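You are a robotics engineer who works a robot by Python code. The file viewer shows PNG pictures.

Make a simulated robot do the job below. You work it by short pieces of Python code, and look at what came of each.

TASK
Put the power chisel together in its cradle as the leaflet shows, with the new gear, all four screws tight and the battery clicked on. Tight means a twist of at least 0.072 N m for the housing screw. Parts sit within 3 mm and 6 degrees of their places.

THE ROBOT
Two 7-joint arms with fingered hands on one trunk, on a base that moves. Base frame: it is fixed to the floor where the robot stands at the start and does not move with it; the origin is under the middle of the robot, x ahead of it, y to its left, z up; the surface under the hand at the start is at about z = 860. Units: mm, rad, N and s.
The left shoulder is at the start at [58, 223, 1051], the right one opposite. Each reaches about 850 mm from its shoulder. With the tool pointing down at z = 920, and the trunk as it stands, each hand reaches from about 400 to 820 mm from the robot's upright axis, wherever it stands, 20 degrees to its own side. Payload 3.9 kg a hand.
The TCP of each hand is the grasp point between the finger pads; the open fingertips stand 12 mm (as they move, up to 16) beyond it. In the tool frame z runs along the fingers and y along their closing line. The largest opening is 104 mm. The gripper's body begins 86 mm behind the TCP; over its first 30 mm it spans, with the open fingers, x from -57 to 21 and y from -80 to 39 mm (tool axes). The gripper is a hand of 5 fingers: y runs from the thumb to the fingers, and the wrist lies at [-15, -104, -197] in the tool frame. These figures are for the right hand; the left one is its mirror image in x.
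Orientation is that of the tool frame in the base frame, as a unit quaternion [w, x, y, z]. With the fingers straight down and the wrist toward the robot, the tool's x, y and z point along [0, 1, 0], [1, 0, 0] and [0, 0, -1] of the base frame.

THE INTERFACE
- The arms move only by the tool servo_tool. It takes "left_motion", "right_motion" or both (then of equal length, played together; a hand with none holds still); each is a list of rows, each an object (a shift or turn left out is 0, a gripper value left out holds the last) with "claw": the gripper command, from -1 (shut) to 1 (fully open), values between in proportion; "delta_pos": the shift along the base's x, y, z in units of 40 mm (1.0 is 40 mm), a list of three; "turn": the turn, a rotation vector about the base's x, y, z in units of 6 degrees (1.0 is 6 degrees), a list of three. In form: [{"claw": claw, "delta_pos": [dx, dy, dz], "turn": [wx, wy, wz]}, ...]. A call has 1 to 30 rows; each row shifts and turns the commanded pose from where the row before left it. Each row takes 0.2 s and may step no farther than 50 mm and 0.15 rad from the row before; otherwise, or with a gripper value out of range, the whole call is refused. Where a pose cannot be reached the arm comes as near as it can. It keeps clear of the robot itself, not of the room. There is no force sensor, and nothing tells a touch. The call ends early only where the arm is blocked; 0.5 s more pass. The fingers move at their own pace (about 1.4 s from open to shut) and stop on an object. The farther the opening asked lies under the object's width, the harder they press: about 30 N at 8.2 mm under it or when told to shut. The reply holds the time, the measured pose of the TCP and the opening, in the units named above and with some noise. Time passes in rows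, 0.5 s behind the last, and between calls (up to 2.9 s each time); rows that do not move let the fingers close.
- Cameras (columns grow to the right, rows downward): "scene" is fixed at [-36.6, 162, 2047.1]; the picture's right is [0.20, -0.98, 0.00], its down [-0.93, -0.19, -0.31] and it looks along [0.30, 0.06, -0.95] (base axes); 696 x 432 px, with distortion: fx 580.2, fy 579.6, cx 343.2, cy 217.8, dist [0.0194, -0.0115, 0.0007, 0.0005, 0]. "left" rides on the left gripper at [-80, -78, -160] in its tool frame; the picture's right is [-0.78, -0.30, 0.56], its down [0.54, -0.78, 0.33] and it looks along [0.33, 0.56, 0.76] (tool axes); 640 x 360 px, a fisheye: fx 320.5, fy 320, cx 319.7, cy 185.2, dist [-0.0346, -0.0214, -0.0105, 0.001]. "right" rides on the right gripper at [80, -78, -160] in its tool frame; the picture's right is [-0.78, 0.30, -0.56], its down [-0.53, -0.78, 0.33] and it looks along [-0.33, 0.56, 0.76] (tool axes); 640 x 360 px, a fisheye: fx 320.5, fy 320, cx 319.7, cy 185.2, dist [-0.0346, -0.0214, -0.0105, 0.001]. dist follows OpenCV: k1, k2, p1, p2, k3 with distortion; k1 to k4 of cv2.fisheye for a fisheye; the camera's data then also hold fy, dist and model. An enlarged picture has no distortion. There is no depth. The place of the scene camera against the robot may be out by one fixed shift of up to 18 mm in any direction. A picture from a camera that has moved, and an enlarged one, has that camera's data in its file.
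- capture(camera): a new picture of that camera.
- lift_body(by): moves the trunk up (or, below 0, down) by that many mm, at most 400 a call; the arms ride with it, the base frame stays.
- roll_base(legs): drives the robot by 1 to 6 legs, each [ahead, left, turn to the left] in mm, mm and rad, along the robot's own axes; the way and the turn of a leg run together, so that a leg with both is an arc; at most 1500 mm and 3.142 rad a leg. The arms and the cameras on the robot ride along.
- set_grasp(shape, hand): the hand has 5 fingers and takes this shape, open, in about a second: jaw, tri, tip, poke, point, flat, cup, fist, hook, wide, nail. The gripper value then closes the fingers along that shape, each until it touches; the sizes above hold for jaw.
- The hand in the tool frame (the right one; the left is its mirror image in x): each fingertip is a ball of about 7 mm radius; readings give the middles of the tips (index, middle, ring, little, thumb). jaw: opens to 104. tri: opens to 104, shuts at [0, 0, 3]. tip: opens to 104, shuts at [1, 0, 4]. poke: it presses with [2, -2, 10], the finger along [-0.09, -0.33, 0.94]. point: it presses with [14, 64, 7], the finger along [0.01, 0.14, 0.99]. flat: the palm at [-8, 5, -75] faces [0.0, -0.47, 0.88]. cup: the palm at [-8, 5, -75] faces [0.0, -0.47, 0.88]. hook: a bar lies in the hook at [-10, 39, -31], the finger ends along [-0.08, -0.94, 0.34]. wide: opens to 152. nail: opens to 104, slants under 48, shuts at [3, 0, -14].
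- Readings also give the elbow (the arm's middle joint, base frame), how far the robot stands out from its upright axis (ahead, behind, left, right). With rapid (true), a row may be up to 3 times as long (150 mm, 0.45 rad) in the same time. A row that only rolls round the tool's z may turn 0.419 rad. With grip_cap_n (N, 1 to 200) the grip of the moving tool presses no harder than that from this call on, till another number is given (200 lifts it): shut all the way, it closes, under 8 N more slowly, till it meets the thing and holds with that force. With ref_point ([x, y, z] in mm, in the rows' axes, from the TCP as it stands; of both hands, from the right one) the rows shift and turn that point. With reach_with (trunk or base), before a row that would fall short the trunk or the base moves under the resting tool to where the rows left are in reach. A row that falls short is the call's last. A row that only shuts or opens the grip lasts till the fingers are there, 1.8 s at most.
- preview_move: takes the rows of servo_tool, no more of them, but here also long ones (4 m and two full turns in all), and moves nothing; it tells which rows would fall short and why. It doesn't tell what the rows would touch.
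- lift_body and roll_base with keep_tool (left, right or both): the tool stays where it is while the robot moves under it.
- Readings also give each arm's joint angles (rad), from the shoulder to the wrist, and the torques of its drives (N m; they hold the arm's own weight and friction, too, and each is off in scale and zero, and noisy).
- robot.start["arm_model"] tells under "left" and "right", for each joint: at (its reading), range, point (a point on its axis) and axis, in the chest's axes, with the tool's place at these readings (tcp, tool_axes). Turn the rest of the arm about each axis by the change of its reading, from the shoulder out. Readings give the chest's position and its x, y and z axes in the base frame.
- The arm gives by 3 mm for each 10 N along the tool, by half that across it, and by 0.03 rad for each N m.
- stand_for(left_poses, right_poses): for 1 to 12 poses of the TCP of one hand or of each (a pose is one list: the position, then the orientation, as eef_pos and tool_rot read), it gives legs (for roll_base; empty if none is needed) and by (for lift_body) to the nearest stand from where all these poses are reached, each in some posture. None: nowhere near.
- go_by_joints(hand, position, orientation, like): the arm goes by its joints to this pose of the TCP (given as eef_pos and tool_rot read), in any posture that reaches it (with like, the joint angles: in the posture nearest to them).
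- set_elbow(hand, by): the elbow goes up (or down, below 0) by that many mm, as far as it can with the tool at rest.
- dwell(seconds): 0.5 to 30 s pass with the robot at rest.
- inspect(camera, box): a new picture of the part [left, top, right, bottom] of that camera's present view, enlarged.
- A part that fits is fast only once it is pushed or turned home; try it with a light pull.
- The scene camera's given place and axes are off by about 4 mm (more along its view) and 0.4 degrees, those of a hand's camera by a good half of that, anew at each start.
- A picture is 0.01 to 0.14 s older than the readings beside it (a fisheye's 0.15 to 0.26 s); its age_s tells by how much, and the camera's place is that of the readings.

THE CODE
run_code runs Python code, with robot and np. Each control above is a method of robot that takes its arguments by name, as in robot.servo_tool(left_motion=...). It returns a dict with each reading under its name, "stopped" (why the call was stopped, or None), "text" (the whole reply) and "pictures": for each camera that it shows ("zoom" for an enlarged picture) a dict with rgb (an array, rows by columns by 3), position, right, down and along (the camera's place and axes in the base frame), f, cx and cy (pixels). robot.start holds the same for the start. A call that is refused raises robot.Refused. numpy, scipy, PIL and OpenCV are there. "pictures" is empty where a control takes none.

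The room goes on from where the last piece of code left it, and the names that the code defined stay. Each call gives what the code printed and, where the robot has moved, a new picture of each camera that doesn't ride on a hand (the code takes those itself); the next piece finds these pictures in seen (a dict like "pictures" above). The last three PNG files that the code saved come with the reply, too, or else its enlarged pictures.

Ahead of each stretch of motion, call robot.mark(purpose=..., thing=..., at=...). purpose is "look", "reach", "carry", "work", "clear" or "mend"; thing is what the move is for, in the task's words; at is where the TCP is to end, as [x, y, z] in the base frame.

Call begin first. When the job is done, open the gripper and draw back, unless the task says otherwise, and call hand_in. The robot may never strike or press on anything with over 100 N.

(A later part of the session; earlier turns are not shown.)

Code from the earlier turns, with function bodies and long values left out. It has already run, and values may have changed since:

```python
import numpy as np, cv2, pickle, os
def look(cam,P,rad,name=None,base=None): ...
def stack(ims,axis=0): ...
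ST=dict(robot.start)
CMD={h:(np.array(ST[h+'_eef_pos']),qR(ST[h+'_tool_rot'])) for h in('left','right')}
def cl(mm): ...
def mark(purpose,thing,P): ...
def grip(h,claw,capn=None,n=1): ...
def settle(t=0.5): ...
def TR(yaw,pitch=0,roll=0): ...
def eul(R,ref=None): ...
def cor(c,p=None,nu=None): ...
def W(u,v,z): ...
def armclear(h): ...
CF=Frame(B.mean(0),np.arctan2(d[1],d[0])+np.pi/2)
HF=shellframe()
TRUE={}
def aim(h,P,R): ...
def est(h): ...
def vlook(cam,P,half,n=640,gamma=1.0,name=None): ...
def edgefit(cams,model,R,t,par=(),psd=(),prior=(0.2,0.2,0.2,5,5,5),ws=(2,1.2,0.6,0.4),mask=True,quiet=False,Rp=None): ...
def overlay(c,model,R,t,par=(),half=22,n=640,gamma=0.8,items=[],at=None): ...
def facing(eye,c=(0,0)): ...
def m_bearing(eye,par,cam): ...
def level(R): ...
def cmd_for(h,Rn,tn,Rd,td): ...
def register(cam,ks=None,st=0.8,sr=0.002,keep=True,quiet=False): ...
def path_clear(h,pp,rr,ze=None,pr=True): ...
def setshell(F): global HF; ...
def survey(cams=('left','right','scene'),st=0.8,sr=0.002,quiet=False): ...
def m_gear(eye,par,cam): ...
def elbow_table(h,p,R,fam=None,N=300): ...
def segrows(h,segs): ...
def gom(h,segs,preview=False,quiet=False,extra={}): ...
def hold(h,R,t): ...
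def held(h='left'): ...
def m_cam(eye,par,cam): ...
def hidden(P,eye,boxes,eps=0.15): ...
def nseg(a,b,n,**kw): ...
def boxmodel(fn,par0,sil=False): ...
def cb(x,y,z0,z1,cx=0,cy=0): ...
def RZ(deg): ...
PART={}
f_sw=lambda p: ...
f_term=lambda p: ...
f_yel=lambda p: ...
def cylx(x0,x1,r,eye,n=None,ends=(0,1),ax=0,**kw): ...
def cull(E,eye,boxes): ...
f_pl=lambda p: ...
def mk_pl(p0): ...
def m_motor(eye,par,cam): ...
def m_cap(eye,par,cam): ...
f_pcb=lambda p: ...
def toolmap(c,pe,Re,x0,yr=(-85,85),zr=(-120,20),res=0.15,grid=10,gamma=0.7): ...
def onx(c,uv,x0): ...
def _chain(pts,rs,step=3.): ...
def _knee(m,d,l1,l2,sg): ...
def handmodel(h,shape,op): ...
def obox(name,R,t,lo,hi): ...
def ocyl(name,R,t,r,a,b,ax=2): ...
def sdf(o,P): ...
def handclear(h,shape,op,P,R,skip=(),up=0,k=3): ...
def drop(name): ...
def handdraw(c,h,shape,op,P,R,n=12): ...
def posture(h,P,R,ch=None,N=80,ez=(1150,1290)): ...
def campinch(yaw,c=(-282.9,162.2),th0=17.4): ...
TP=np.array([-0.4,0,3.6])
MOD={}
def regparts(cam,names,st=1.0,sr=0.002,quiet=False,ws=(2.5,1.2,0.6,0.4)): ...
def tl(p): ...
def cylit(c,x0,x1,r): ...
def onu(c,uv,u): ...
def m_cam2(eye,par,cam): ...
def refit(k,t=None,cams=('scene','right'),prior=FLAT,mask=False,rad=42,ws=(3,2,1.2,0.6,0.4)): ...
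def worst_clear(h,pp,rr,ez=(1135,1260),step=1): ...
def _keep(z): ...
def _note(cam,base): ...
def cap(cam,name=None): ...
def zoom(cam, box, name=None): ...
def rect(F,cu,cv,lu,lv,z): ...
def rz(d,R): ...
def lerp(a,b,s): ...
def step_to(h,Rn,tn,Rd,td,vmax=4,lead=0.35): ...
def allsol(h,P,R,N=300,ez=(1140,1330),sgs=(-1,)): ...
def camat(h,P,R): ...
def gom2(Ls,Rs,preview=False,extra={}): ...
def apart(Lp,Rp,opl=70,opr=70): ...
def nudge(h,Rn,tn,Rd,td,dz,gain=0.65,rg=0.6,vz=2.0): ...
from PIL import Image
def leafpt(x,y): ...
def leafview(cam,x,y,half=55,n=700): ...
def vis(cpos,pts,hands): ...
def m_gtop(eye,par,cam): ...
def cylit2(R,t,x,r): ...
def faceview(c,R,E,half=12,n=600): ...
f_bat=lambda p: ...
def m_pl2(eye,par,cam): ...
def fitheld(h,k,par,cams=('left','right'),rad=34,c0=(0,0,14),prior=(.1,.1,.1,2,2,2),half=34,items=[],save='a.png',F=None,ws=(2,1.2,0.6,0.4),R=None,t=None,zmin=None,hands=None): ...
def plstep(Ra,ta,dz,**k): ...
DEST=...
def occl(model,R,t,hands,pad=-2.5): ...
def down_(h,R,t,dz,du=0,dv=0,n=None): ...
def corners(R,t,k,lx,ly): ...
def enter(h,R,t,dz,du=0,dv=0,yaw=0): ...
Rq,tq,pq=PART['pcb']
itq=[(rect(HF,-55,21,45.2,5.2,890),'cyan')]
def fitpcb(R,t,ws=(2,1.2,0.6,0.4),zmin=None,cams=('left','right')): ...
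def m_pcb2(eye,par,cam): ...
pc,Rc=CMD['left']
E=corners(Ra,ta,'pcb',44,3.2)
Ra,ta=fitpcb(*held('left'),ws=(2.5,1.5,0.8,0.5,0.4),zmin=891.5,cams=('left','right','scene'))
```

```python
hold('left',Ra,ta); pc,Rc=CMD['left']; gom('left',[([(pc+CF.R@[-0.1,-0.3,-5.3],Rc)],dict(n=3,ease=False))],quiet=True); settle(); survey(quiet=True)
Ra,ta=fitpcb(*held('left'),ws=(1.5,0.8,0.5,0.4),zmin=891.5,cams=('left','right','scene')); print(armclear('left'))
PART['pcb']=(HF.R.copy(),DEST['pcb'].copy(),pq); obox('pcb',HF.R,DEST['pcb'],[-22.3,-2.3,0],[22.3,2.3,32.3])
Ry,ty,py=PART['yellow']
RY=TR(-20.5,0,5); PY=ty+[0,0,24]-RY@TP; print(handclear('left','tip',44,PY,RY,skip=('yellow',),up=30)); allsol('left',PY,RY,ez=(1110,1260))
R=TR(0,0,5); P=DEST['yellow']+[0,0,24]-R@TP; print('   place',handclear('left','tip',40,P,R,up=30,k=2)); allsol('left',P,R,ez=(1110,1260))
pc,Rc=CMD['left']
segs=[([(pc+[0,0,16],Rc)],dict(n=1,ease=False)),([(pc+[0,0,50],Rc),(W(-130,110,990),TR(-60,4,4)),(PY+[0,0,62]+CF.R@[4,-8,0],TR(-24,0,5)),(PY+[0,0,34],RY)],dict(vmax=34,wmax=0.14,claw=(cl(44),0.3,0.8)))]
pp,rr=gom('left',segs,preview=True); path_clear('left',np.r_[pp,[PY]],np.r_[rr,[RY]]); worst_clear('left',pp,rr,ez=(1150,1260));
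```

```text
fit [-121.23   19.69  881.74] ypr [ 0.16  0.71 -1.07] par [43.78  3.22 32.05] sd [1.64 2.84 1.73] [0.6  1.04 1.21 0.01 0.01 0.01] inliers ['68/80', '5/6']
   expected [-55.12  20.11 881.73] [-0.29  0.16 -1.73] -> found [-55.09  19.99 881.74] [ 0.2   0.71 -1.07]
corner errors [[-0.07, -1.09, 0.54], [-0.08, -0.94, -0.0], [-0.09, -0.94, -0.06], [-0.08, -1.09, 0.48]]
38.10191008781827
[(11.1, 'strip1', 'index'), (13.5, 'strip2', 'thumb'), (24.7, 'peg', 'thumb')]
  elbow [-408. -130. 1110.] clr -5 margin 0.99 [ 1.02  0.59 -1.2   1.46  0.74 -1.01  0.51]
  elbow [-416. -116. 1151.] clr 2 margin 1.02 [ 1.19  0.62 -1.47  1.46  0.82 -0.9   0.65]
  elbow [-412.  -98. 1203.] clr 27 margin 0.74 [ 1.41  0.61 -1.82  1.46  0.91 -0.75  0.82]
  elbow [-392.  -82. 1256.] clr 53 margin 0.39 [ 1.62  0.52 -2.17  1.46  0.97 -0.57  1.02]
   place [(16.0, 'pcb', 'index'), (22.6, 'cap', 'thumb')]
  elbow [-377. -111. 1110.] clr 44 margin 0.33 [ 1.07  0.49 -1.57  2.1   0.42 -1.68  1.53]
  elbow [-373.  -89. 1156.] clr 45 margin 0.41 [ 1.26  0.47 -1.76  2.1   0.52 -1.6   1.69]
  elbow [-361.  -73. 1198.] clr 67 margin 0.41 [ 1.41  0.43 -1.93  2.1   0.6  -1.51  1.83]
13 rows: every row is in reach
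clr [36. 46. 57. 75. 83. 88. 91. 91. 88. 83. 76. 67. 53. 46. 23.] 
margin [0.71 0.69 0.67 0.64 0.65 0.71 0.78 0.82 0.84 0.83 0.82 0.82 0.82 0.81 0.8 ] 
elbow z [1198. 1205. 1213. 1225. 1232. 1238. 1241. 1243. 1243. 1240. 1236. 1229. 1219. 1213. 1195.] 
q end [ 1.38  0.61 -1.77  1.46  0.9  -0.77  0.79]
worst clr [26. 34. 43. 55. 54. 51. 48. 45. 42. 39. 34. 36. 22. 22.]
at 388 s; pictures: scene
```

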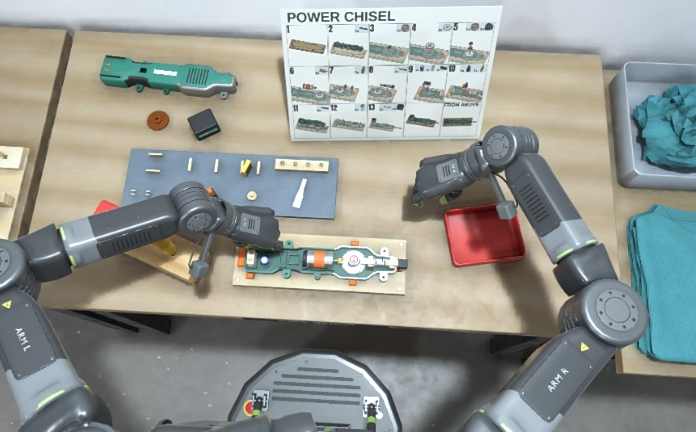

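```python
RY=TR(-20.5,2,14); PY=ty+[0,0,24]-RY@TP; print(handclear('left','tip',44,PY,RY,skip=('yellow',),up=30))
segs=[([(pc+[0,0,16],Rc)],dict(n=1,ease=False)),([(pc+[0,0,50],Rc),(W(-130,110,990),TR(-60,4,8)),(PY+[0,0,62]+CF.R@[4,-8,0],TR(-24,2,14)),(PY+[0,0,34],RY)],dict(vmax=34,wmax=0.14,claw=(cl(44),0.3,0.8)))]
pp,rr=gom('left',segs,preview=True); o=path_clear('left',np.r_[pp,[PY]],np.r_[rr,[RY]])
mark('clear','circuit board',pc+[0,0,50]); grip('left',cl(54))
mark('reach','yellow block',PY)
gom('left',segs); settle(); print('arm clear',armclear('left'))
regparts('left',['switch','yellow','bat'])
pe,Re=est('left'); tips=[pe+Re@np.array(t) for t in ST['left_fingertips']]; print([Ry.T@(tips[i]-ty) for i in(0,4)])
stack([Image.fromarray(vlook('left',P_,h_,n=700)['rgb']) for P_,h_ in((ty+[0,0,30],45),(PART['switch'][1]+[0,0,28],34))],1).save('b.png')
survey(('right','scene'))
m=occl(MOD['pcb'],HF.R,DEST['pcb'],['left'])
def m_pq(eye,par,cam):
    return [{a:(v[e['P'][:,2]>10] if a in('P','T','N') else v) for a,v in e.items()} for e in MOD['pcb'](eye,par,cam) if (e['P'][:,2]>10).sum()>1]
cs=[cor(look(c,DEST['pcb']+[0,0,18],36)) for c in('scene','right')]
Ra,ta,_=edgefit(cs,m_pq,HF.R,DEST['pcb'],pq,psd=[.01]*3,prior=(.1,.05,.05,1,1,1),mask=False); print(HF.l(ta),eul(Ra,HF.R)); PART['pcb']=(Ra,ta,pq)
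stack([overlay(c,m_pq,Ra,ta,pq,half=30,n=700,at=ta+[0,0,18],items=itq) for c in cs],1).save('a.png')
```

```text
[(10.3, 'strip1', 'index'), (14.3, 'strip2', 'thumb'), (25.0, 'peg', 'thumb')]
13 rows: every row is in reach
clr [36. 46. 57. 76. 85. 90. 93. 94. 92. 89. 83. 75. 63. 56. 35.] 
margin [0.71 0.69 0.67 0.63 0.63 0.68 0.74 0.77 0.8  0.82 0.82 0.81 0.8  0.8  0.78] 
elbow z [1198. 1205. 1213. 1225. 1234. 1239. 1243. 1245. 1245. 1242. 1237. 1230. 1220. 1214. 1196.] 
q end [ 1.39  0.55 -1.79  1.46  0.79 -0.92  0.82]
left t 389.4 uvz [-121.     18.93  909.7 ] yaw -90.12 err [ 0.1  -0.93  0.36] [-0.14 -0.16 -0.23] open 53.9 tip stopped None
   q [ 1.36  0.77 -1.73  1.81  1.66 -0.81 -0.67] tau [13.86  0.93  5.68  1.16  0.29  0.41 -0.03] elbow [-457. -131. 1198.]
   tips [[-0.3, 34.0, 3.6], [8.4, -3.7, -48.5], [24.3, -6.8, -56.4], [37.8, -7.2, -63.7], [-0.3, -35.4, 2.8]]
left t 392.5 uvz [-172.79  194.42  931.7 ] yaw -20.58 err [-0.69 -1.25  0.12] [ 0.03 -0.09 -0.08] open 44.4 tip stopped None
   q [ 1.44  0.57 -1.75  1.52  0.84 -0.99  0.79] tau [17.03  0.55  5.74  0.67 -0.64  0.18 -0.06] elbow [-407.  -92. 1213.]
   tips [[0.1, 28.7, 4.2], [8.9, -4.0, -47.0], [25.1, -6.5, -55.6], [35.8, -7.5, -61.6], [0.1, -30.2, 2.9]]
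arm clear 54.6826412766392
  left true [-171.65  196.68  931.73] yaw -20.76 true-cmd [0.45 1.01 0.15] switch 169/259 yellow 183/237 bat 15/38
[array([-0.42, 29.78, 56.71]), array([ -0.39, -29.04,  59.97])]
  right true [216.29 110.18 974.61] yaw 99.99 true-cmd [ 1.29  0.18 -0.39] boltBR 0.02 boltFR 0.02 cHn 0.01 cHf 0.01 cFn 0.02 cFf 0.00
  shell [-66.15  -0.35] -0.039 deg cHn 0.01 cHf 0.01 cFn 0.00 cFf 0.02
fit [-121.38   20.42  881.82] ypr [-0.26  0.03  0.03] par [43.79  3.22 32.05] sd [0.17 0.26 0.07] [0.11 0.09 0.09 0.01 0.01 0.01] inliers ['178/188', '168/188']
[-55.24  20.73 881.82] [-0.22  0.03  0.03]
at 393 s; pictures: scene, b.png, a.png
```

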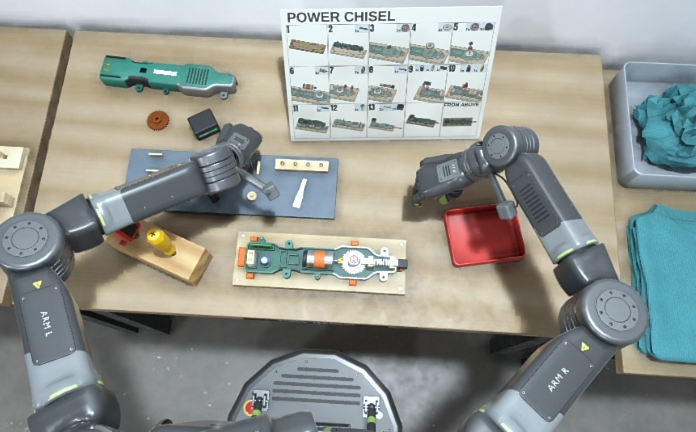

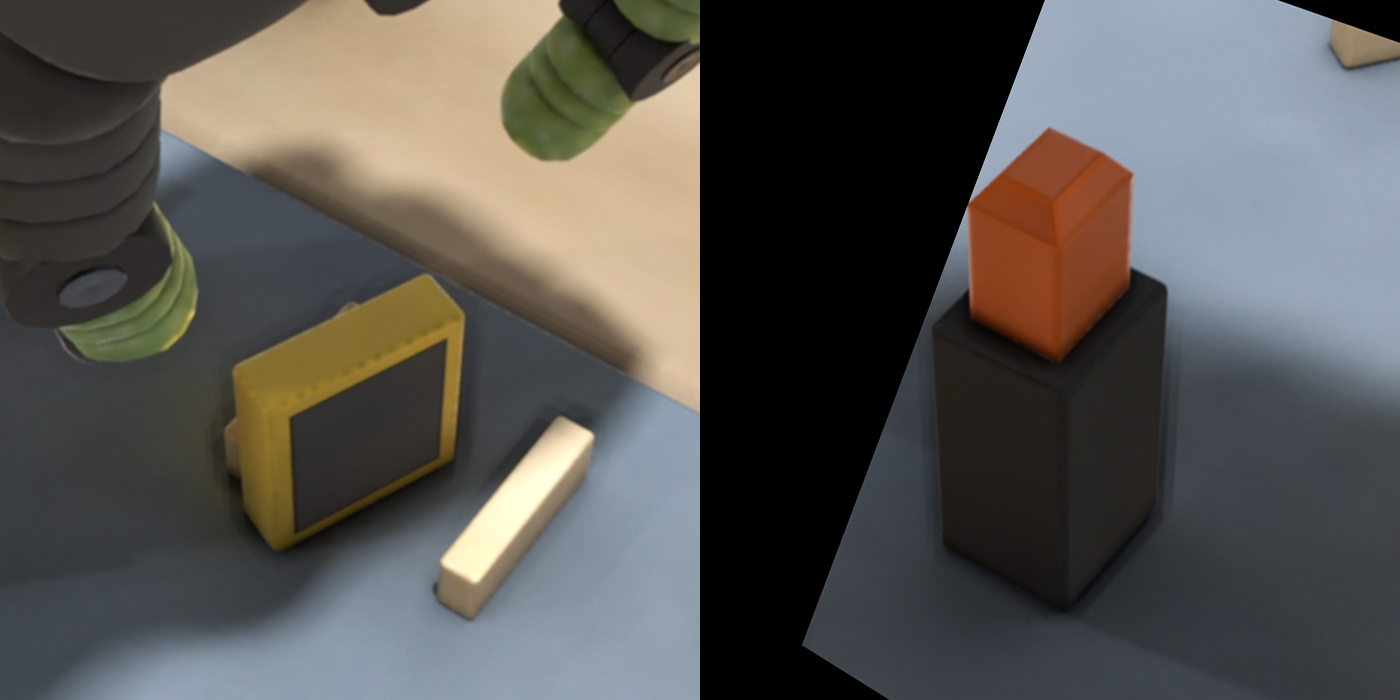

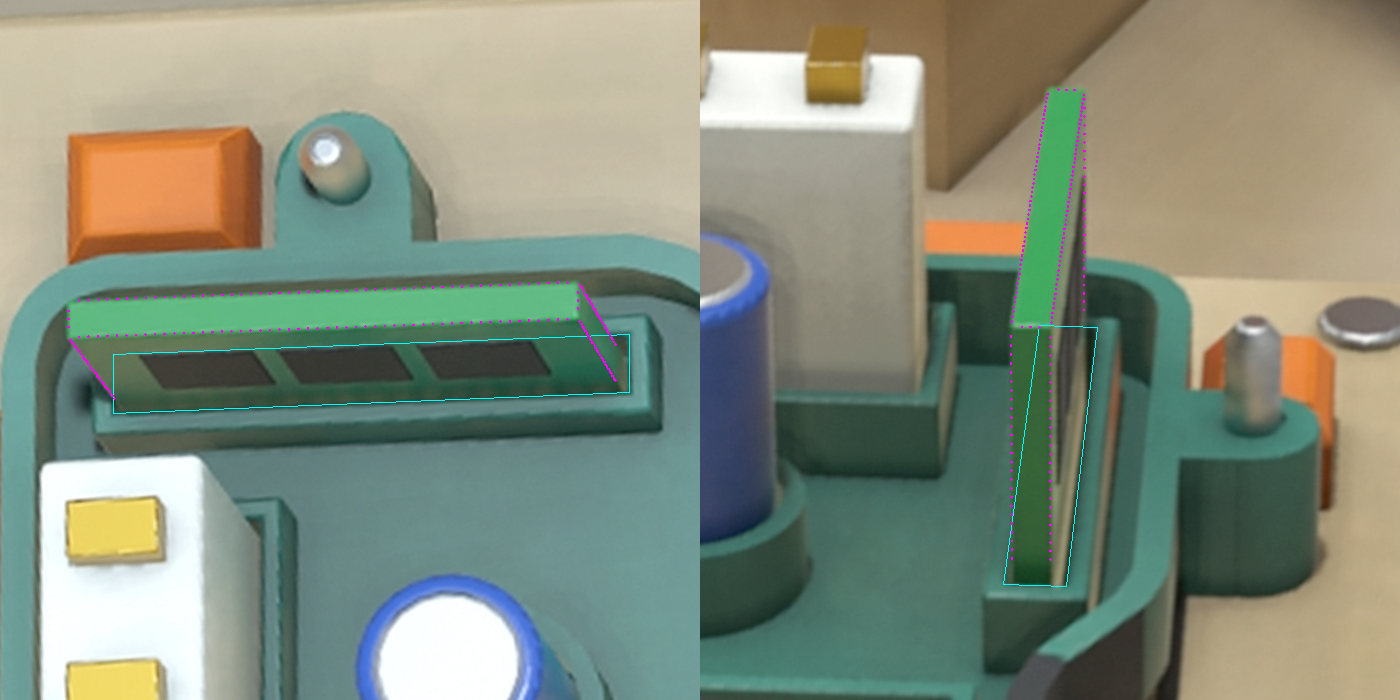

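```python
pc,Rc=CMD['left']; P1=pc+Ry@[0.2,-0.2,0]+[0,0,-34]
gom('left',[([(P1+[0,0,17],Rc),(P1,Rc)],dict(vmax=14,claw=(cl(41),0.2,1)))]); settle(); print('arm clear',armclear('left'))
regparts('left',['switch','yellow','bat'])
pe,Re=est('left'); tips=[pe+Re@np.array(t) for t in ST['left_fingertips']]; e=[Ry.T@(tips[i]-ty) for i in(0,4)]; print(e)
m=(e[0]+e[1])/2
if abs(m[0])<1.2 and abs(m[1])<1.4:
    grip('left',-1,6); settle(); regparts('left',['switch','bat'])
    Ra,ta=fitheld('left','yellow',py,cams=('left','right'),c0=(0,0,18),half=32,R=Ry,t=ty,F=CF,prior=(.1,.1,.1,2,2,1))
```

```text
left t 394.0 uvz [-172.72  197.04  896.6 ] yaw -20.73 err [-0.74  1.63 -0.98] [-0.04  0.01 -0.23] open 41.1 tip stopped None
   q [ 1.38  0.55 -1.78  1.47  0.78 -0.93  0.82] tau [16.8   0.74  5.56  0.41 -0.63  0.17  0.02] elbow [-400.  -90. 1195.]
   tips [[-0.5, 27.2, 4.5], [8.9, -4.0, -47.0], [25.1, -6.5, -55.6], [35.8, -7.5, -61.6], [-0.2, -29.5, 3.2]]
arm clear 32.98671303023457
  left true [-171.58  197.02  896.33] yaw -20.76 true-cmd [ 0.4   1.61 -1.25] switch 134/201 yellow 161/237 bat 25/76
[array([ 0.03, 28.6 , 20.92]), array([ -0.22, -28.02,  24.2 ])]
left t 396.0 uvz [-172.91  197.16  897.1 ] yaw -20.73 err [-0.92  1.75 -0.48] [-0.04  0.01 -0.23] open 24.0 tip stopped None
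   q [ 1.38  0.55 -1.78  1.47  0.78 -0.93  0.82] tau [16.65  1.02  5.44  0.67 -0.58  0.12 -0.01] elbow [-399.  -91. 1195.]
   tips [[0.5, 18.2, 3.9], [7.7, -4.0, -52.3], [24.9, -6.5, -61.3], [36.2, -6.6, -66.3], [0.1, -22.4, 2.7]]
  left true [-170.39  196.45  897.19] yaw -20.93 true-cmd [ 1.59  1.04 -0.39] switch 158/205 bat 46/84
fit [-172.74  196.78  868.08] ypr [-21.81   0.13   1.06] par [ 8.55 29.79 31.94] sd [0.22 0.17 0.29] [0.08 0.08 0.11 0.01 0.01 0.01] inliers ['92/159', '72/179']
   expected [-172.6   195.72  869.99] [-20.48   0.     0.  ] -> found [-172.74  196.78  868.08] [-21.81   0.13   1.06]
at 397 s; pictures: scene, a.png
```

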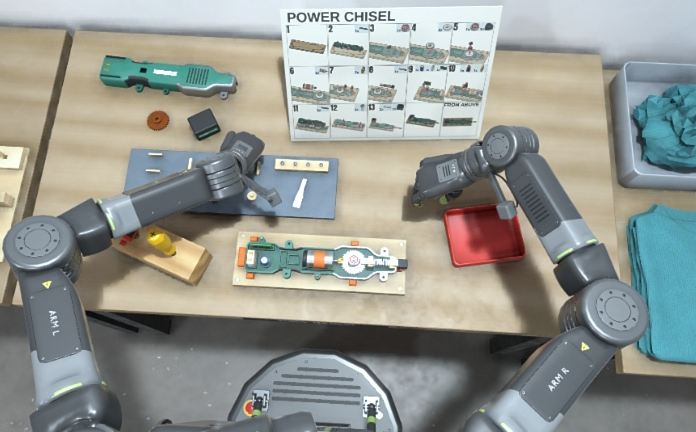

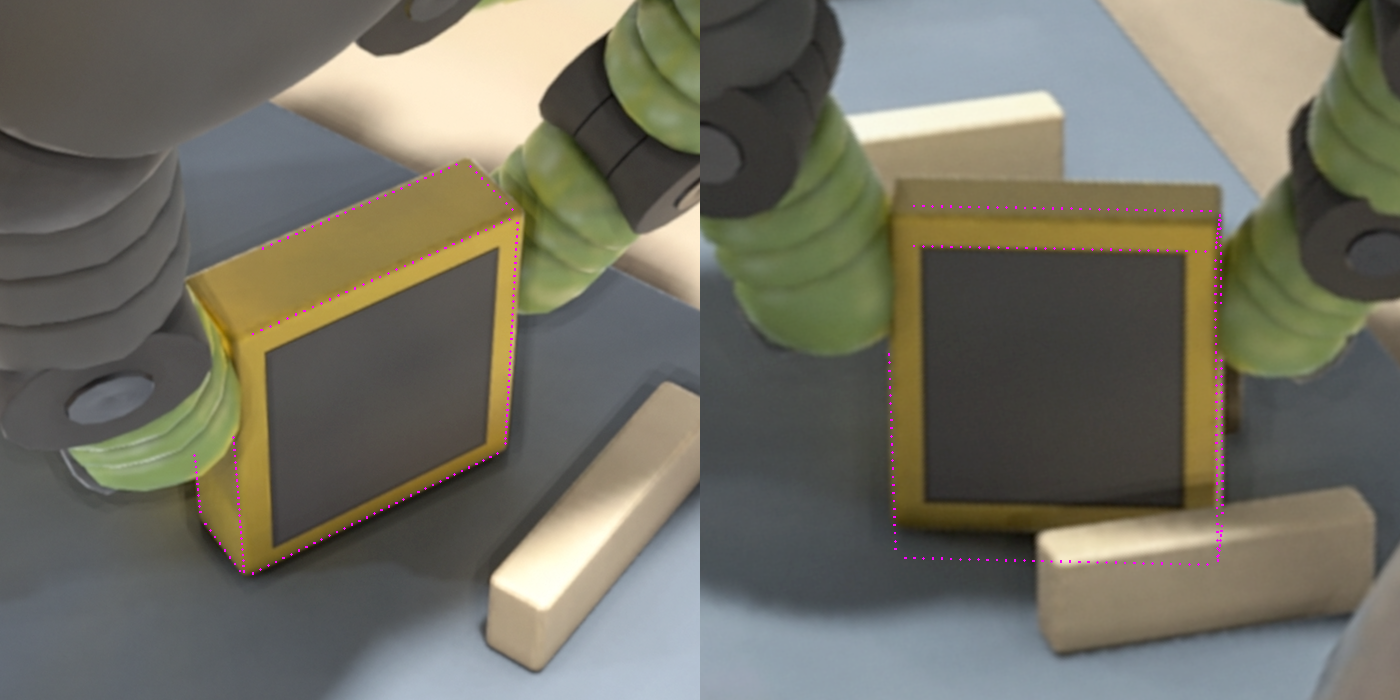

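```python
_my=MOD['yellow']
def m_yel2(eye,par,cam):
    E=_my(eye,par,cam); x=par[0]/2+0.15
    if eye[0]>0: E=E+[nseg([x,-11.5,3],[x,11.5,3],24),nseg([x,-11.5,29],[x,11.5,29],24),nseg([x,-12,3.5],[x,-12,28.5],24),nseg([x,12,3.5],[x,12,28.5],24)]
    return E
MOD['yellow']=m_yel2
TRUE['left']=(CF.R@np.array([0.4,1.61,-1.25]),TRUE['left'][1]); regparts('left',['switch','yellow'])
Ra,ta=fitheld('left','yellow',py,cams=('left','right'),c0=(0,0,18),half=32,R=Ry,t=ty+[0,0,.3],F=CF,prior=(.1,.1,.1,2,2,1),ws=(1.2,0.6,0.4),save='b.png')
hold('left',Ra,ta); drop('yellow'); pc,Rc=CMD['left']
td=DEST['yellow']+[0,0,19]; P1,R1=cmd_for('left',Ra,ta,HF.R,td)
segs=[([(pc+[0,0,12],Rc)],dict(n=2,ease=False)),([(pc+[0,0,55],Rc),(W(-125,110,985),rz(10,Rc)),(P1+[0,0,42]+CF.R@[-5,14,0],R1),(P1+[0,0,20],R1),(P1,R1)],dict(vmax=32,wmax=0.14))]
pp,rr=gom('left',segs,preview=True); o=path_clear('left',pp,rr); w=worst_clear('left',pp,rr,ez=(1150,1260))
if o[:,0].min()>28:
    mark('carry','yellow block',P1-[0,0,18])
    gom('left',segs); settle(); survey(); print(armclear('left'))
    ity=[(rect(HF,-10,0,10.2,31.2,890),'cyan')]
    Ra,ta=fitheld('left','yellow',py,c0=(0,0,10),half=32,items=ity,ws=(2,1.2,0.6,0.4)); E=corners(Ra,ta,'yellow',9,30)
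```

```text
left true [-171.47  196.95  896.75] yaw -20.81 true-cmd [ 0.51  1.54 -0.83] switch 137/206 yellow 226/291
fit [-173.15  196.55  868.92] ypr [-21.21  -0.08   0.12] par [ 8.55 29.79 31.94] sd [0.17 0.16 0.21] [0.06 0.07 0.09 0.01 0.01 0.01] inliers ['151/260', '107/230']
   expected [-172.6   195.72  870.29] [-20.48   0.     0.  ] -> found [-173.15  196.55  868.92] [-21.21  -0.08   0.12]
13 rows: every row is in reach
clr [ 33.  37.  41.  51.  72.  86.  96. 102. 101.  93.  84.  71.  61.  56.] 
margin [0.79 0.79 0.8  0.8  0.82 0.83 0.75 0.65 0.54 0.44 0.33 0.25 0.27 0.28] 
elbow z [1194. 1197. 1201. 1209. 1225. 1232. 1235. 1235. 1233. 1228. 1220. 1207. 1193. 1187.] 
q end [ 1.38  0.35 -1.8   2.05  0.7  -1.72  1.68]
worst clr [14. 13. 23. 35. 31. 39. 47. 68. 58. 44. 40. 37. 65. 57.]
left t 399.6 uvz [-74.83  -1.51 928.  ] yaw 0.27 err [ 0.39 -0.68 -1.15] [-0.35  0.2  -0.41] open 24.2 tip stopped None
   q [ 1.38  0.34 -1.81  2.05  0.71 -1.72  1.68] tau [13.52 -0.26  4.86  1.23 -0.73 -0.52 -0.08] elbow [-336.  -67. 1191.]
   tips [[0.5, 18.2, 3.9], [7.9, -1.7, -58.6], [24.6, -4.5, -65.9], [36.8, -4.7, -70.1], [0.1, -22.4, 2.7]]
  left true [-74.14  -0.65 928.66] yaw 0.14 true-cmd [ 1.08  0.19 -0.49] boltBR 0.06 cHf 0.01 cFf 0.07
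  right true [216.56 110.12 974.59] yaw 100.01 true-cmd [ 1.56  0.12 -0.41] boltBR 0.03 boltFR 0.03 cFn 0.02 cFf 0.02
  shell [-66.17  -0.38] -0.032 deg cFn 0.03 cFf 0.03
58.302752072592085
fit [-74.29  -2.77 902.44] ypr [ 0.45  0.42 -0.56] par [ 8.55 29.79 31.94] sd [0.15 0.17 0.21] [0.07 0.05 0.05 0.01 0.01 0.01] inliers ['157/217', '172/250']
   expected [ -9.59  -1.48 900.85] [-0.24  0.32 -0.38] -> found [ -8.12  -2.4  902.44] [ 0.48  0.42 -0.56]
corner errors [[2.0, -2.48, 21.12], [2.0, -2.4, 21.05], [1.75, -2.41, 20.76], [1.75, -2.48, 20.82]]
at 400 s; pictures: scene, b.png, a.png
```

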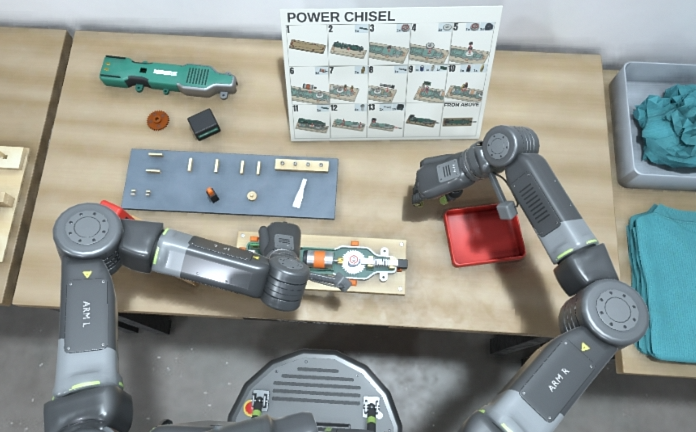

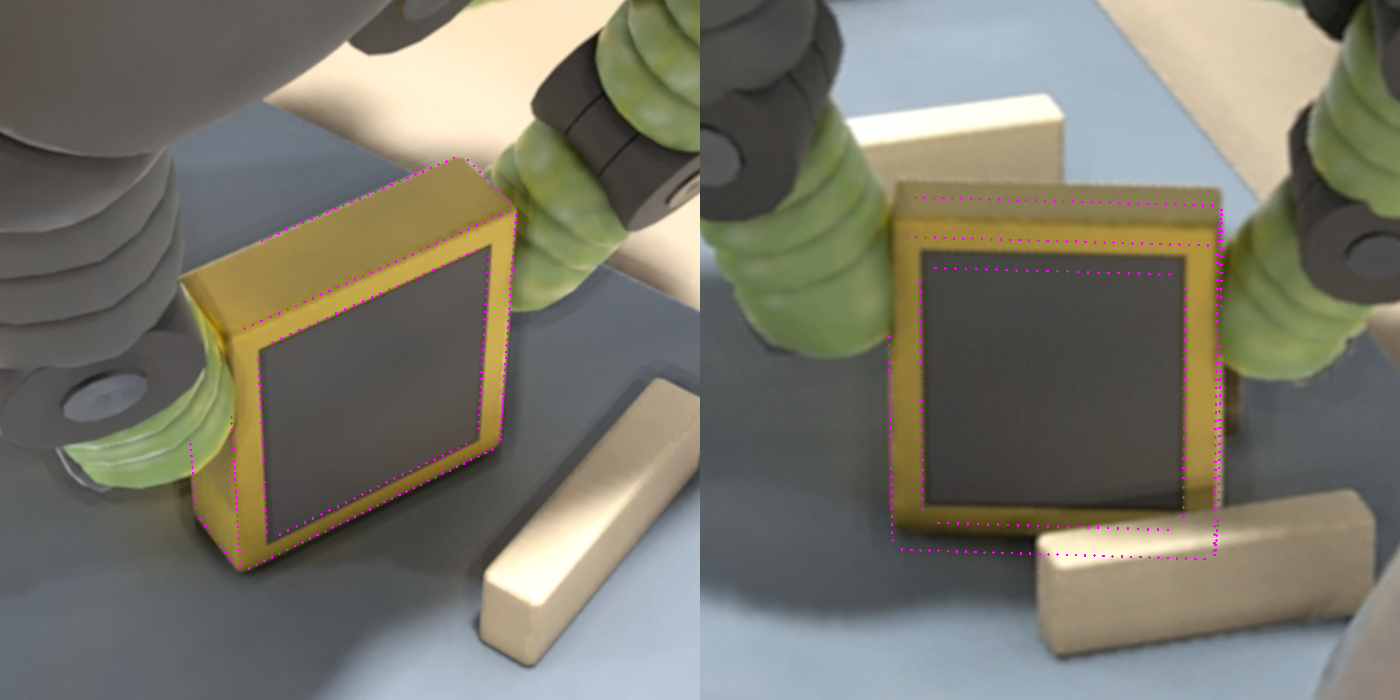

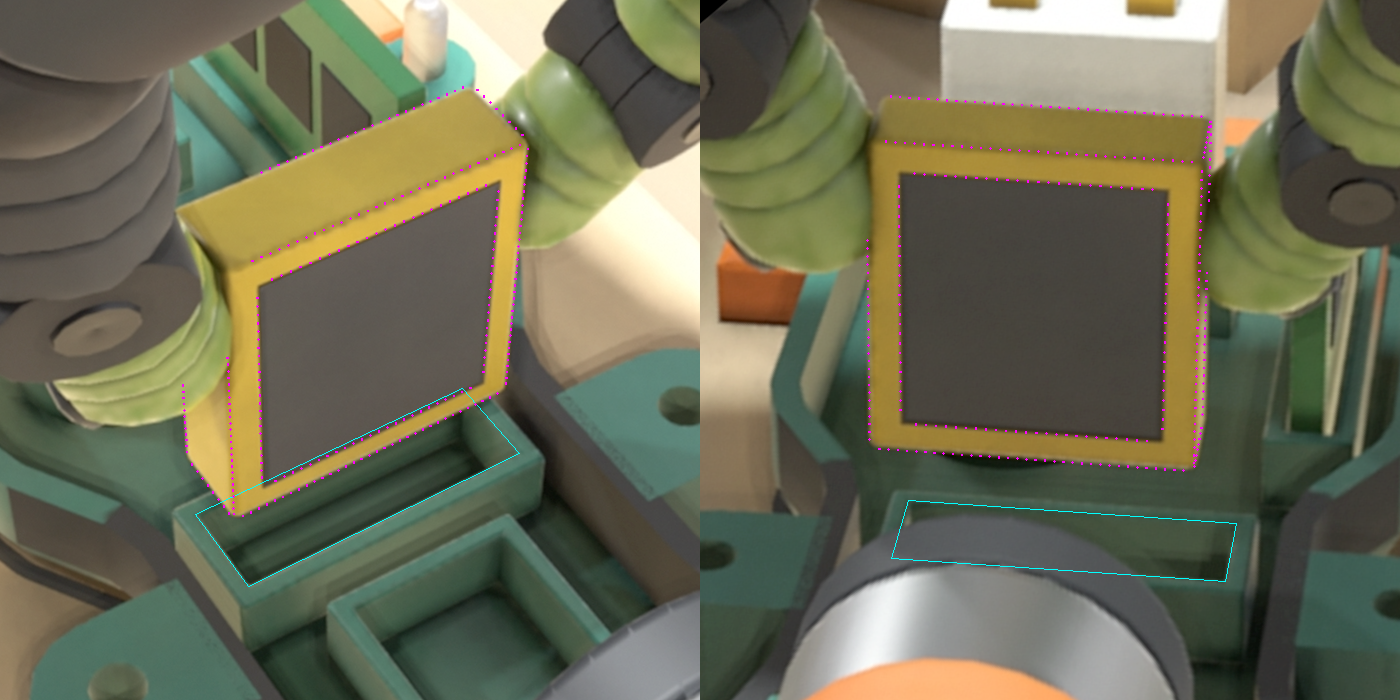

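```python
nudge('left',Ra,ta,HF.R,DEST['yellow'],10.3,gain=0.62,rg=0.6,vz=4)
Ra,ta=fitheld('left','yellow',py,c0=(0,0,12),half=28,items=ity,ws=(2,1.2,0.6,0.4)); E=corners(Ra,ta,'yellow',9,30)
```

```text
fit [-76.45  -0.87 891.93] ypr [-0.12 -0.15 -0.43] par [ 8.55 29.79 31.94] sd [0.15 0.16 0.21] [0.07 0.05 0.05 0.01 0.01 0.01] inliers ['144/206', '157/233']
   expected [-10.27  -0.4  891.85] [ 0.48  0.01 -0.18] -> found [-10.31  -0.61 891.93] [-0.06 -0.15 -0.43]
corner errors [[-0.3, -0.53, 10.54], [-0.3, -0.54, 10.56], [-0.27, -0.54, 10.33], [-0.27, -0.53, 10.31]]
at 402 s; pictures: scene, a.png
```

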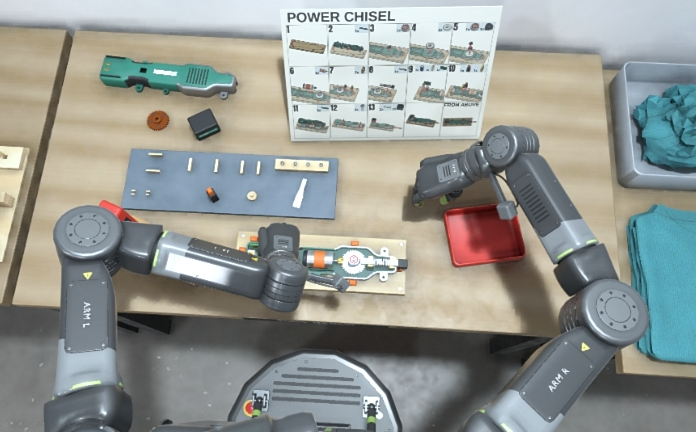

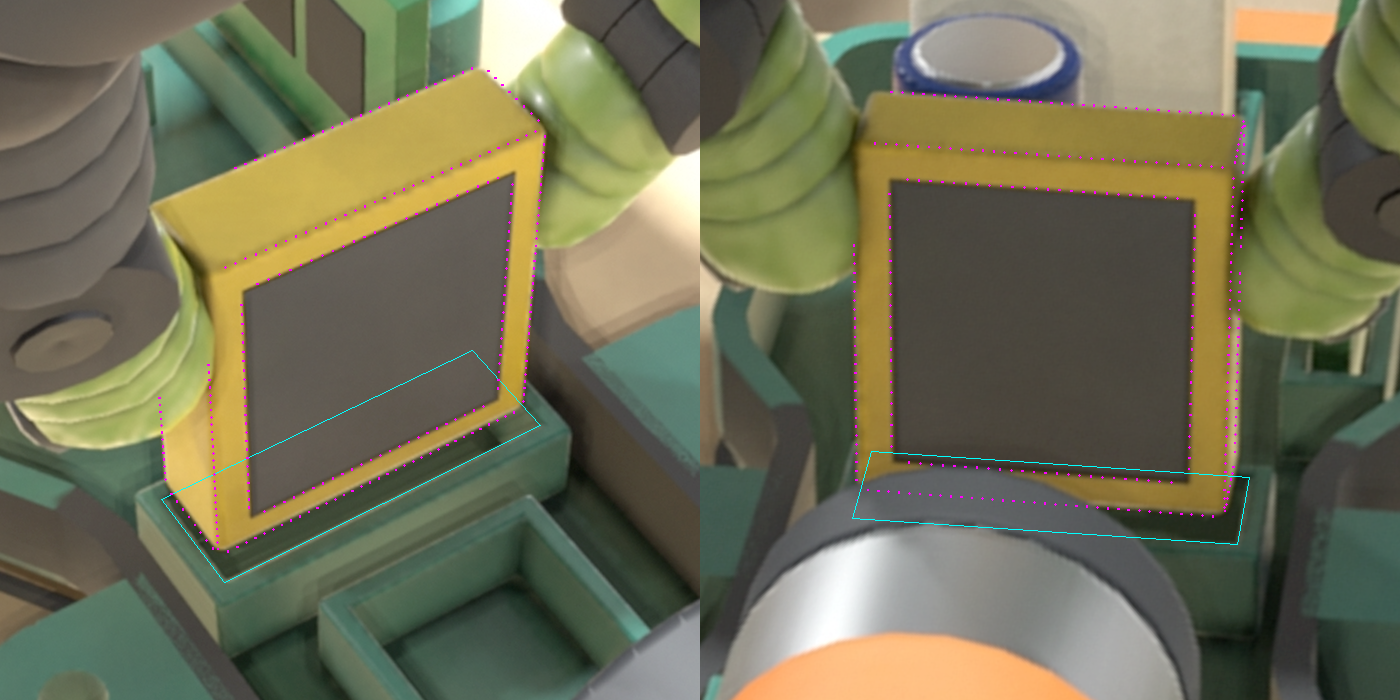

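```python
enter('left',Ra,ta,4.8,du=0.25,dv=0.42)
Ra,ta=fitheld('left','yellow',py,c0=(0,0,16),half=28,items=ity,zmin=891,ws=(2,1.2,0.6,0.4)); E=corners(Ra,ta,'yellow',9,30)
```

```text
fit [-76.43   0.69 890.27] ypr [-0.31 -0.   -0.18] par [ 8.55 29.79 31.94] sd [0.16 0.17 0.22] [0.07 0.06 0.06 0.01 0.01 0.01] inliers ['139/204', '144/220']
   expected [-10.02   1.07 889.26] [-0.02 -0.17 -0.25] -> found [-10.29   0.94 890.27] [-0.25 -0.   -0.18]
corner errors [[-0.33, 1.04, 8.81], [-0.33, 1.0, 8.81], [-0.2, 1.0, 8.72], [-0.2, 1.04, 8.72]]
at 403 s; pictures: scene, a.png
```

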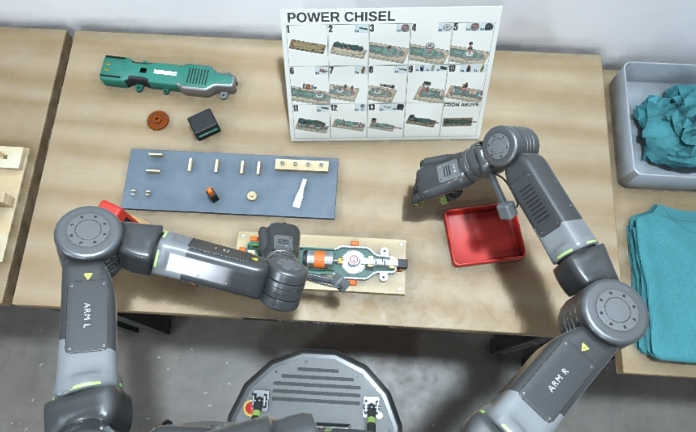

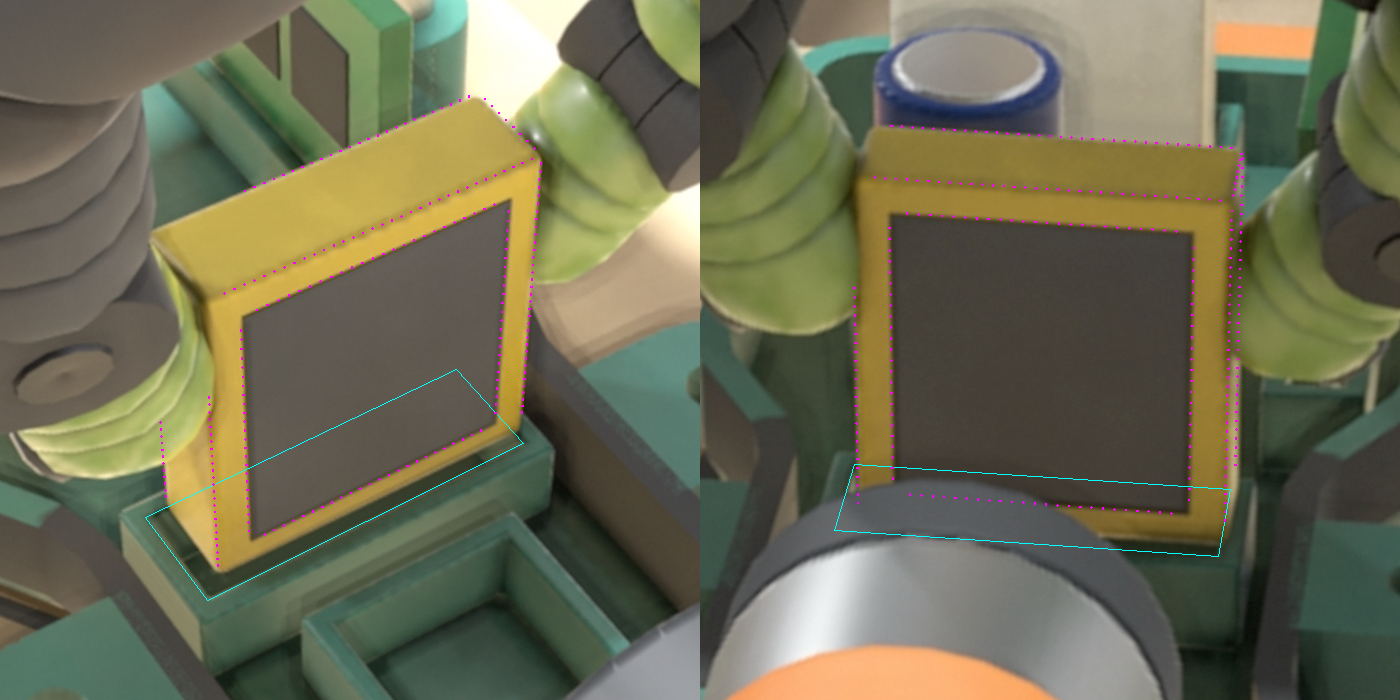

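```python
mark('mend','yellow block',CMD['left'][0]-[0,0,5])
pc,Rc=CMD['left']; gom('left',[([(pc+CF.R@[0.15,-1.0,0.8],Rc)],dict(n=1))]); settle(); survey(quiet=True)
Ra,ta=fitheld('left','yellow',py,c0=(0,0,16),half=28,items=ity,zmin=891,ws=(2,1.2,0.6,0.4)); E=corners(Ra,ta,'yellow',9,30)
```

```text
left t 403.3 uvz [-76.58   1.77 915.5 ] yaw 0.26 err [-0.14  1.35  0.63] [-0.06  0.08 -0.11] open 24.5 tip stopped None
   q [ 1.36  0.35 -1.83  2.03  0.67 -1.69  1.68] tau [12.81 -0.23  4.14  1.45 -0.35 -0.47  0.04] elbow [-338.  -68. 1182.]
   tips [[0.5, 18.2, 3.9], [7.9, -1.7, -58.6], [24.6, -4.5, -65.9], [36.8, -4.7, -70.1], [1.3, -22.1, 3.3]]
fit [-76.73  -0.48 890.15] ypr [-1.06  2.1  -0.05] par [ 8.55 29.79 31.94] sd [0.17 0.17 0.24] [0.07 0.06 0.06 0.01 0.01 0.01] inliers ['122/198', '139/215']
   expected [ -9.82   0.01 889.49] [-0.05 -0.18 -0.27] -> found [-10.59  -0.18 890.15] [-1.01  2.1  -0.05]
corner errors [[-0.83, -0.07, 8.82], [-0.84, -0.22, 8.5], [-0.31, -0.23, 8.47], [-0.3, -0.07, 8.8]]
at 404 s; pictures: scene, a.png
```

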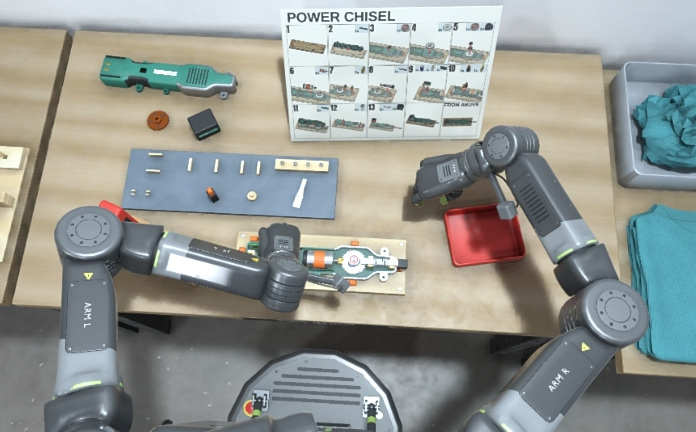

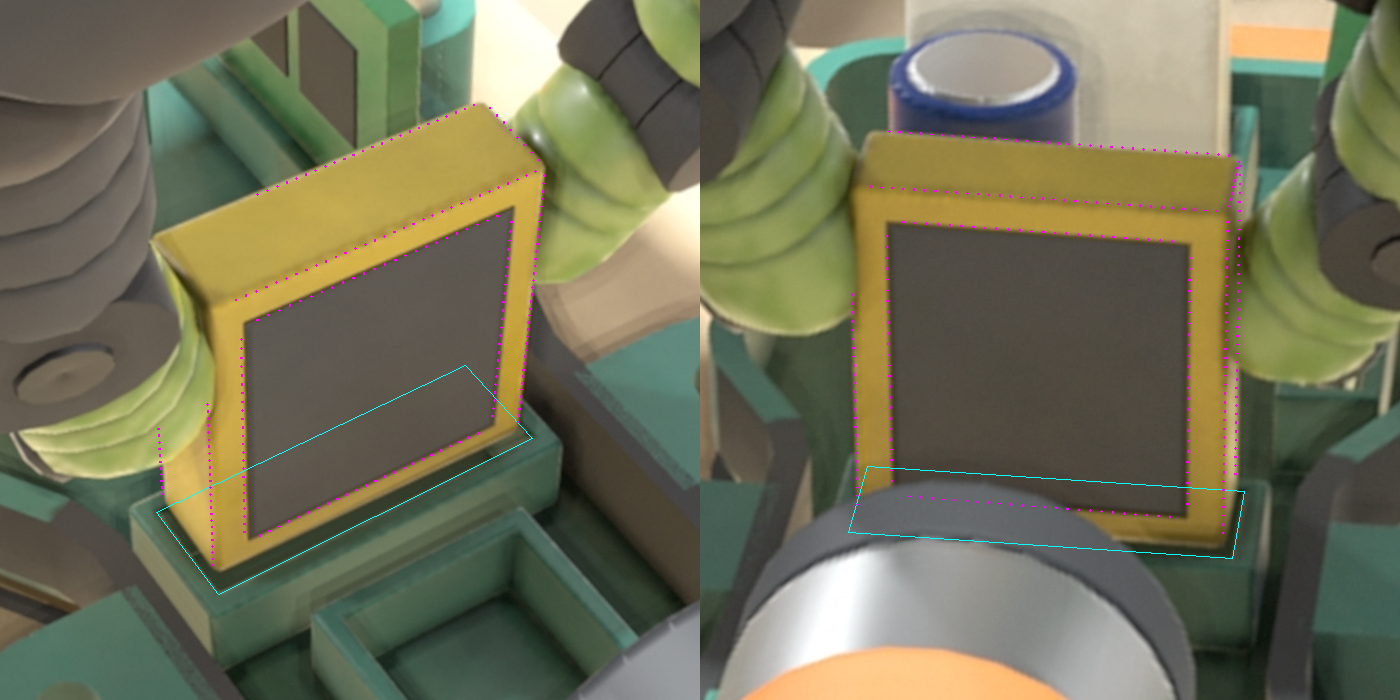

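```python
pc,Rc=CMD['left']; gom('left',[([(pc+CF.R@[0.1,0.1,2.4],rz(0.6,Rc))],dict(n=1))],quiet=True); settle(); survey(quiet=True)
Ra,ta=fitheld('left','yellow',py,c0=(0,0,16),half=28,items=ity,zmin=891,ws=(2,1.2,0.6,0.4)); E=corners(Ra,ta,'yellow',9,30)
if np.abs(E[:,:2]).max()<0.45:
    down_('left',Ra,ta,4.4); Ra,ta=fitheld('left','yellow',py,c0=(0,0,16),half=28,items=ity,zmin=891,ws=(2,1.2,0.6,0.4)); E=corners(Ra,ta,'yellow',9,30)
```

```text
fit [-76.32  -1.4  890.28] ypr [-0.21  0.34 -0.78] par [ 8.55 29.79 31.94] sd [0.16 0.17 0.22] [0.07 0.06 0.06 0.01 0.01 0.01] inliers ['144/204', '135/215']
   expected [ -9.74  -0.85 890.22] [ 0.42 -0.11 -0.41] -> found [-10.18  -1.04 890.28] [-0.18  0.34 -0.78]
corner errors [[-0.2, -1.06, 9.01], [-0.2, -1.09, 8.96], [-0.11, -1.09, 8.55], [-0.11, -1.06, 8.6]]
at 405 s; pictures: scene, a.png
```

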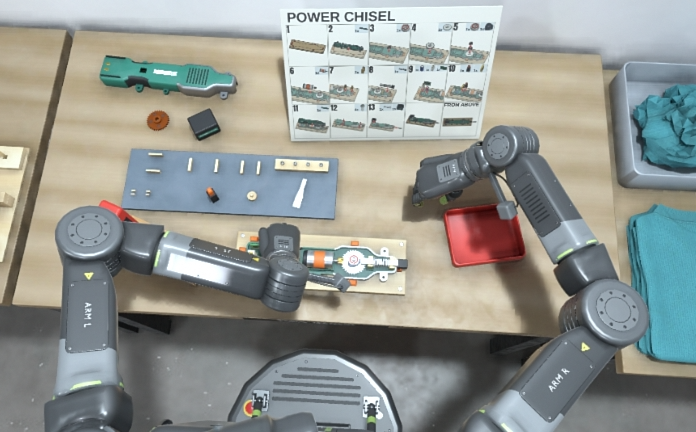

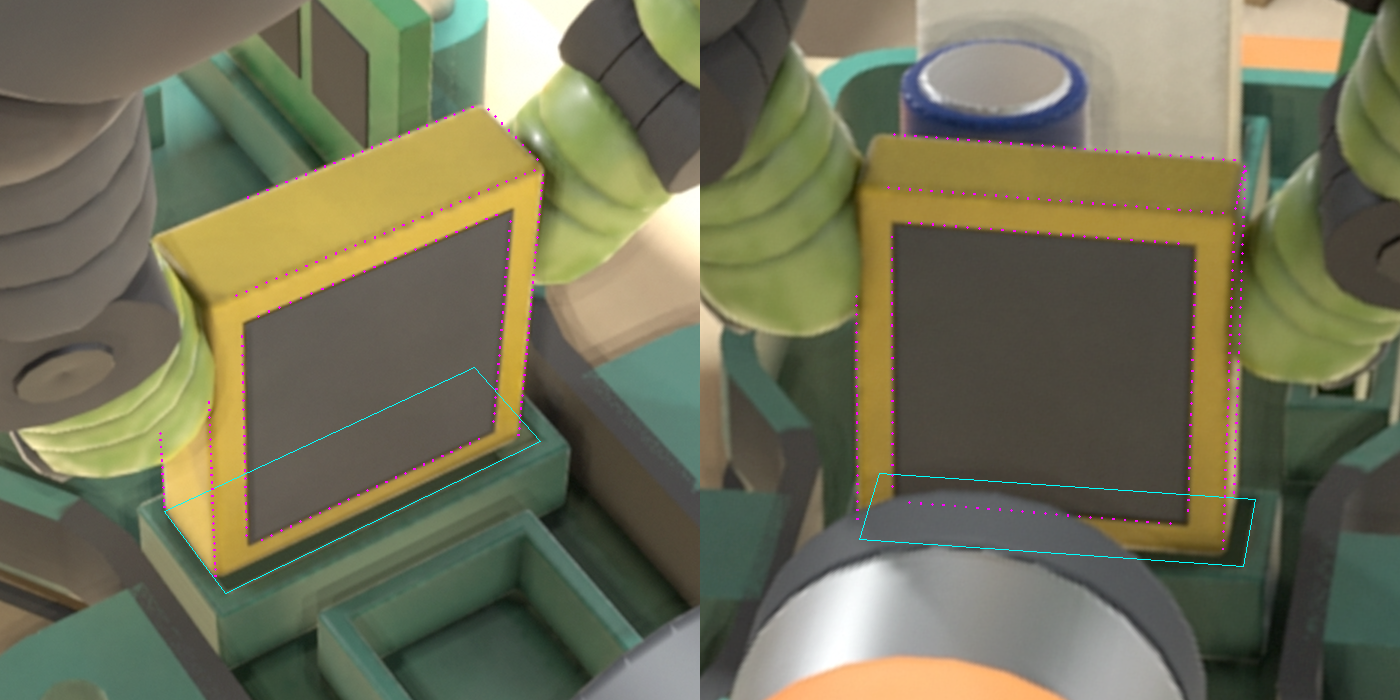

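```python
hold('left',Ra,ta); pc,Rc=CMD['left']; gom('left',[([(pc+CF.R@[0.1,0.7,-3.0],Rc)],dict(n=2,ease=False))],quiet=True); settle(); survey(quiet=True)
Ra,ta=fitheld('left','yellow',py,c0=(0,0,16),half=28,items=ity,zmin=891,ws=(2,1.2,0.6,0.4)); E=corners(Ra,ta,'yellow',9,30)
```

```text
fit [-75.96   0.01 887.78] ypr [ 1.28  0.52 -0.24] par [ 8.55 29.79 31.94] sd [0.18 0.32 0.23] [0.12 0.07 0.08 0.01 0.01 0.01] inliers ['109/169', '130/197']
   expected [-10.21   0.09 887.84] [-0.15  0.37 -0.72] -> found [ -9.81   0.31 887.78] [ 1.33  0.52 -0.24]
corner errors [[0.56, 0.24, 6.39], [0.56, 0.45, 6.31], [-0.14, 0.44, 6.18], [-0.14, 0.23, 6.26]]
at 406 s; pictures: scene, a.png
```

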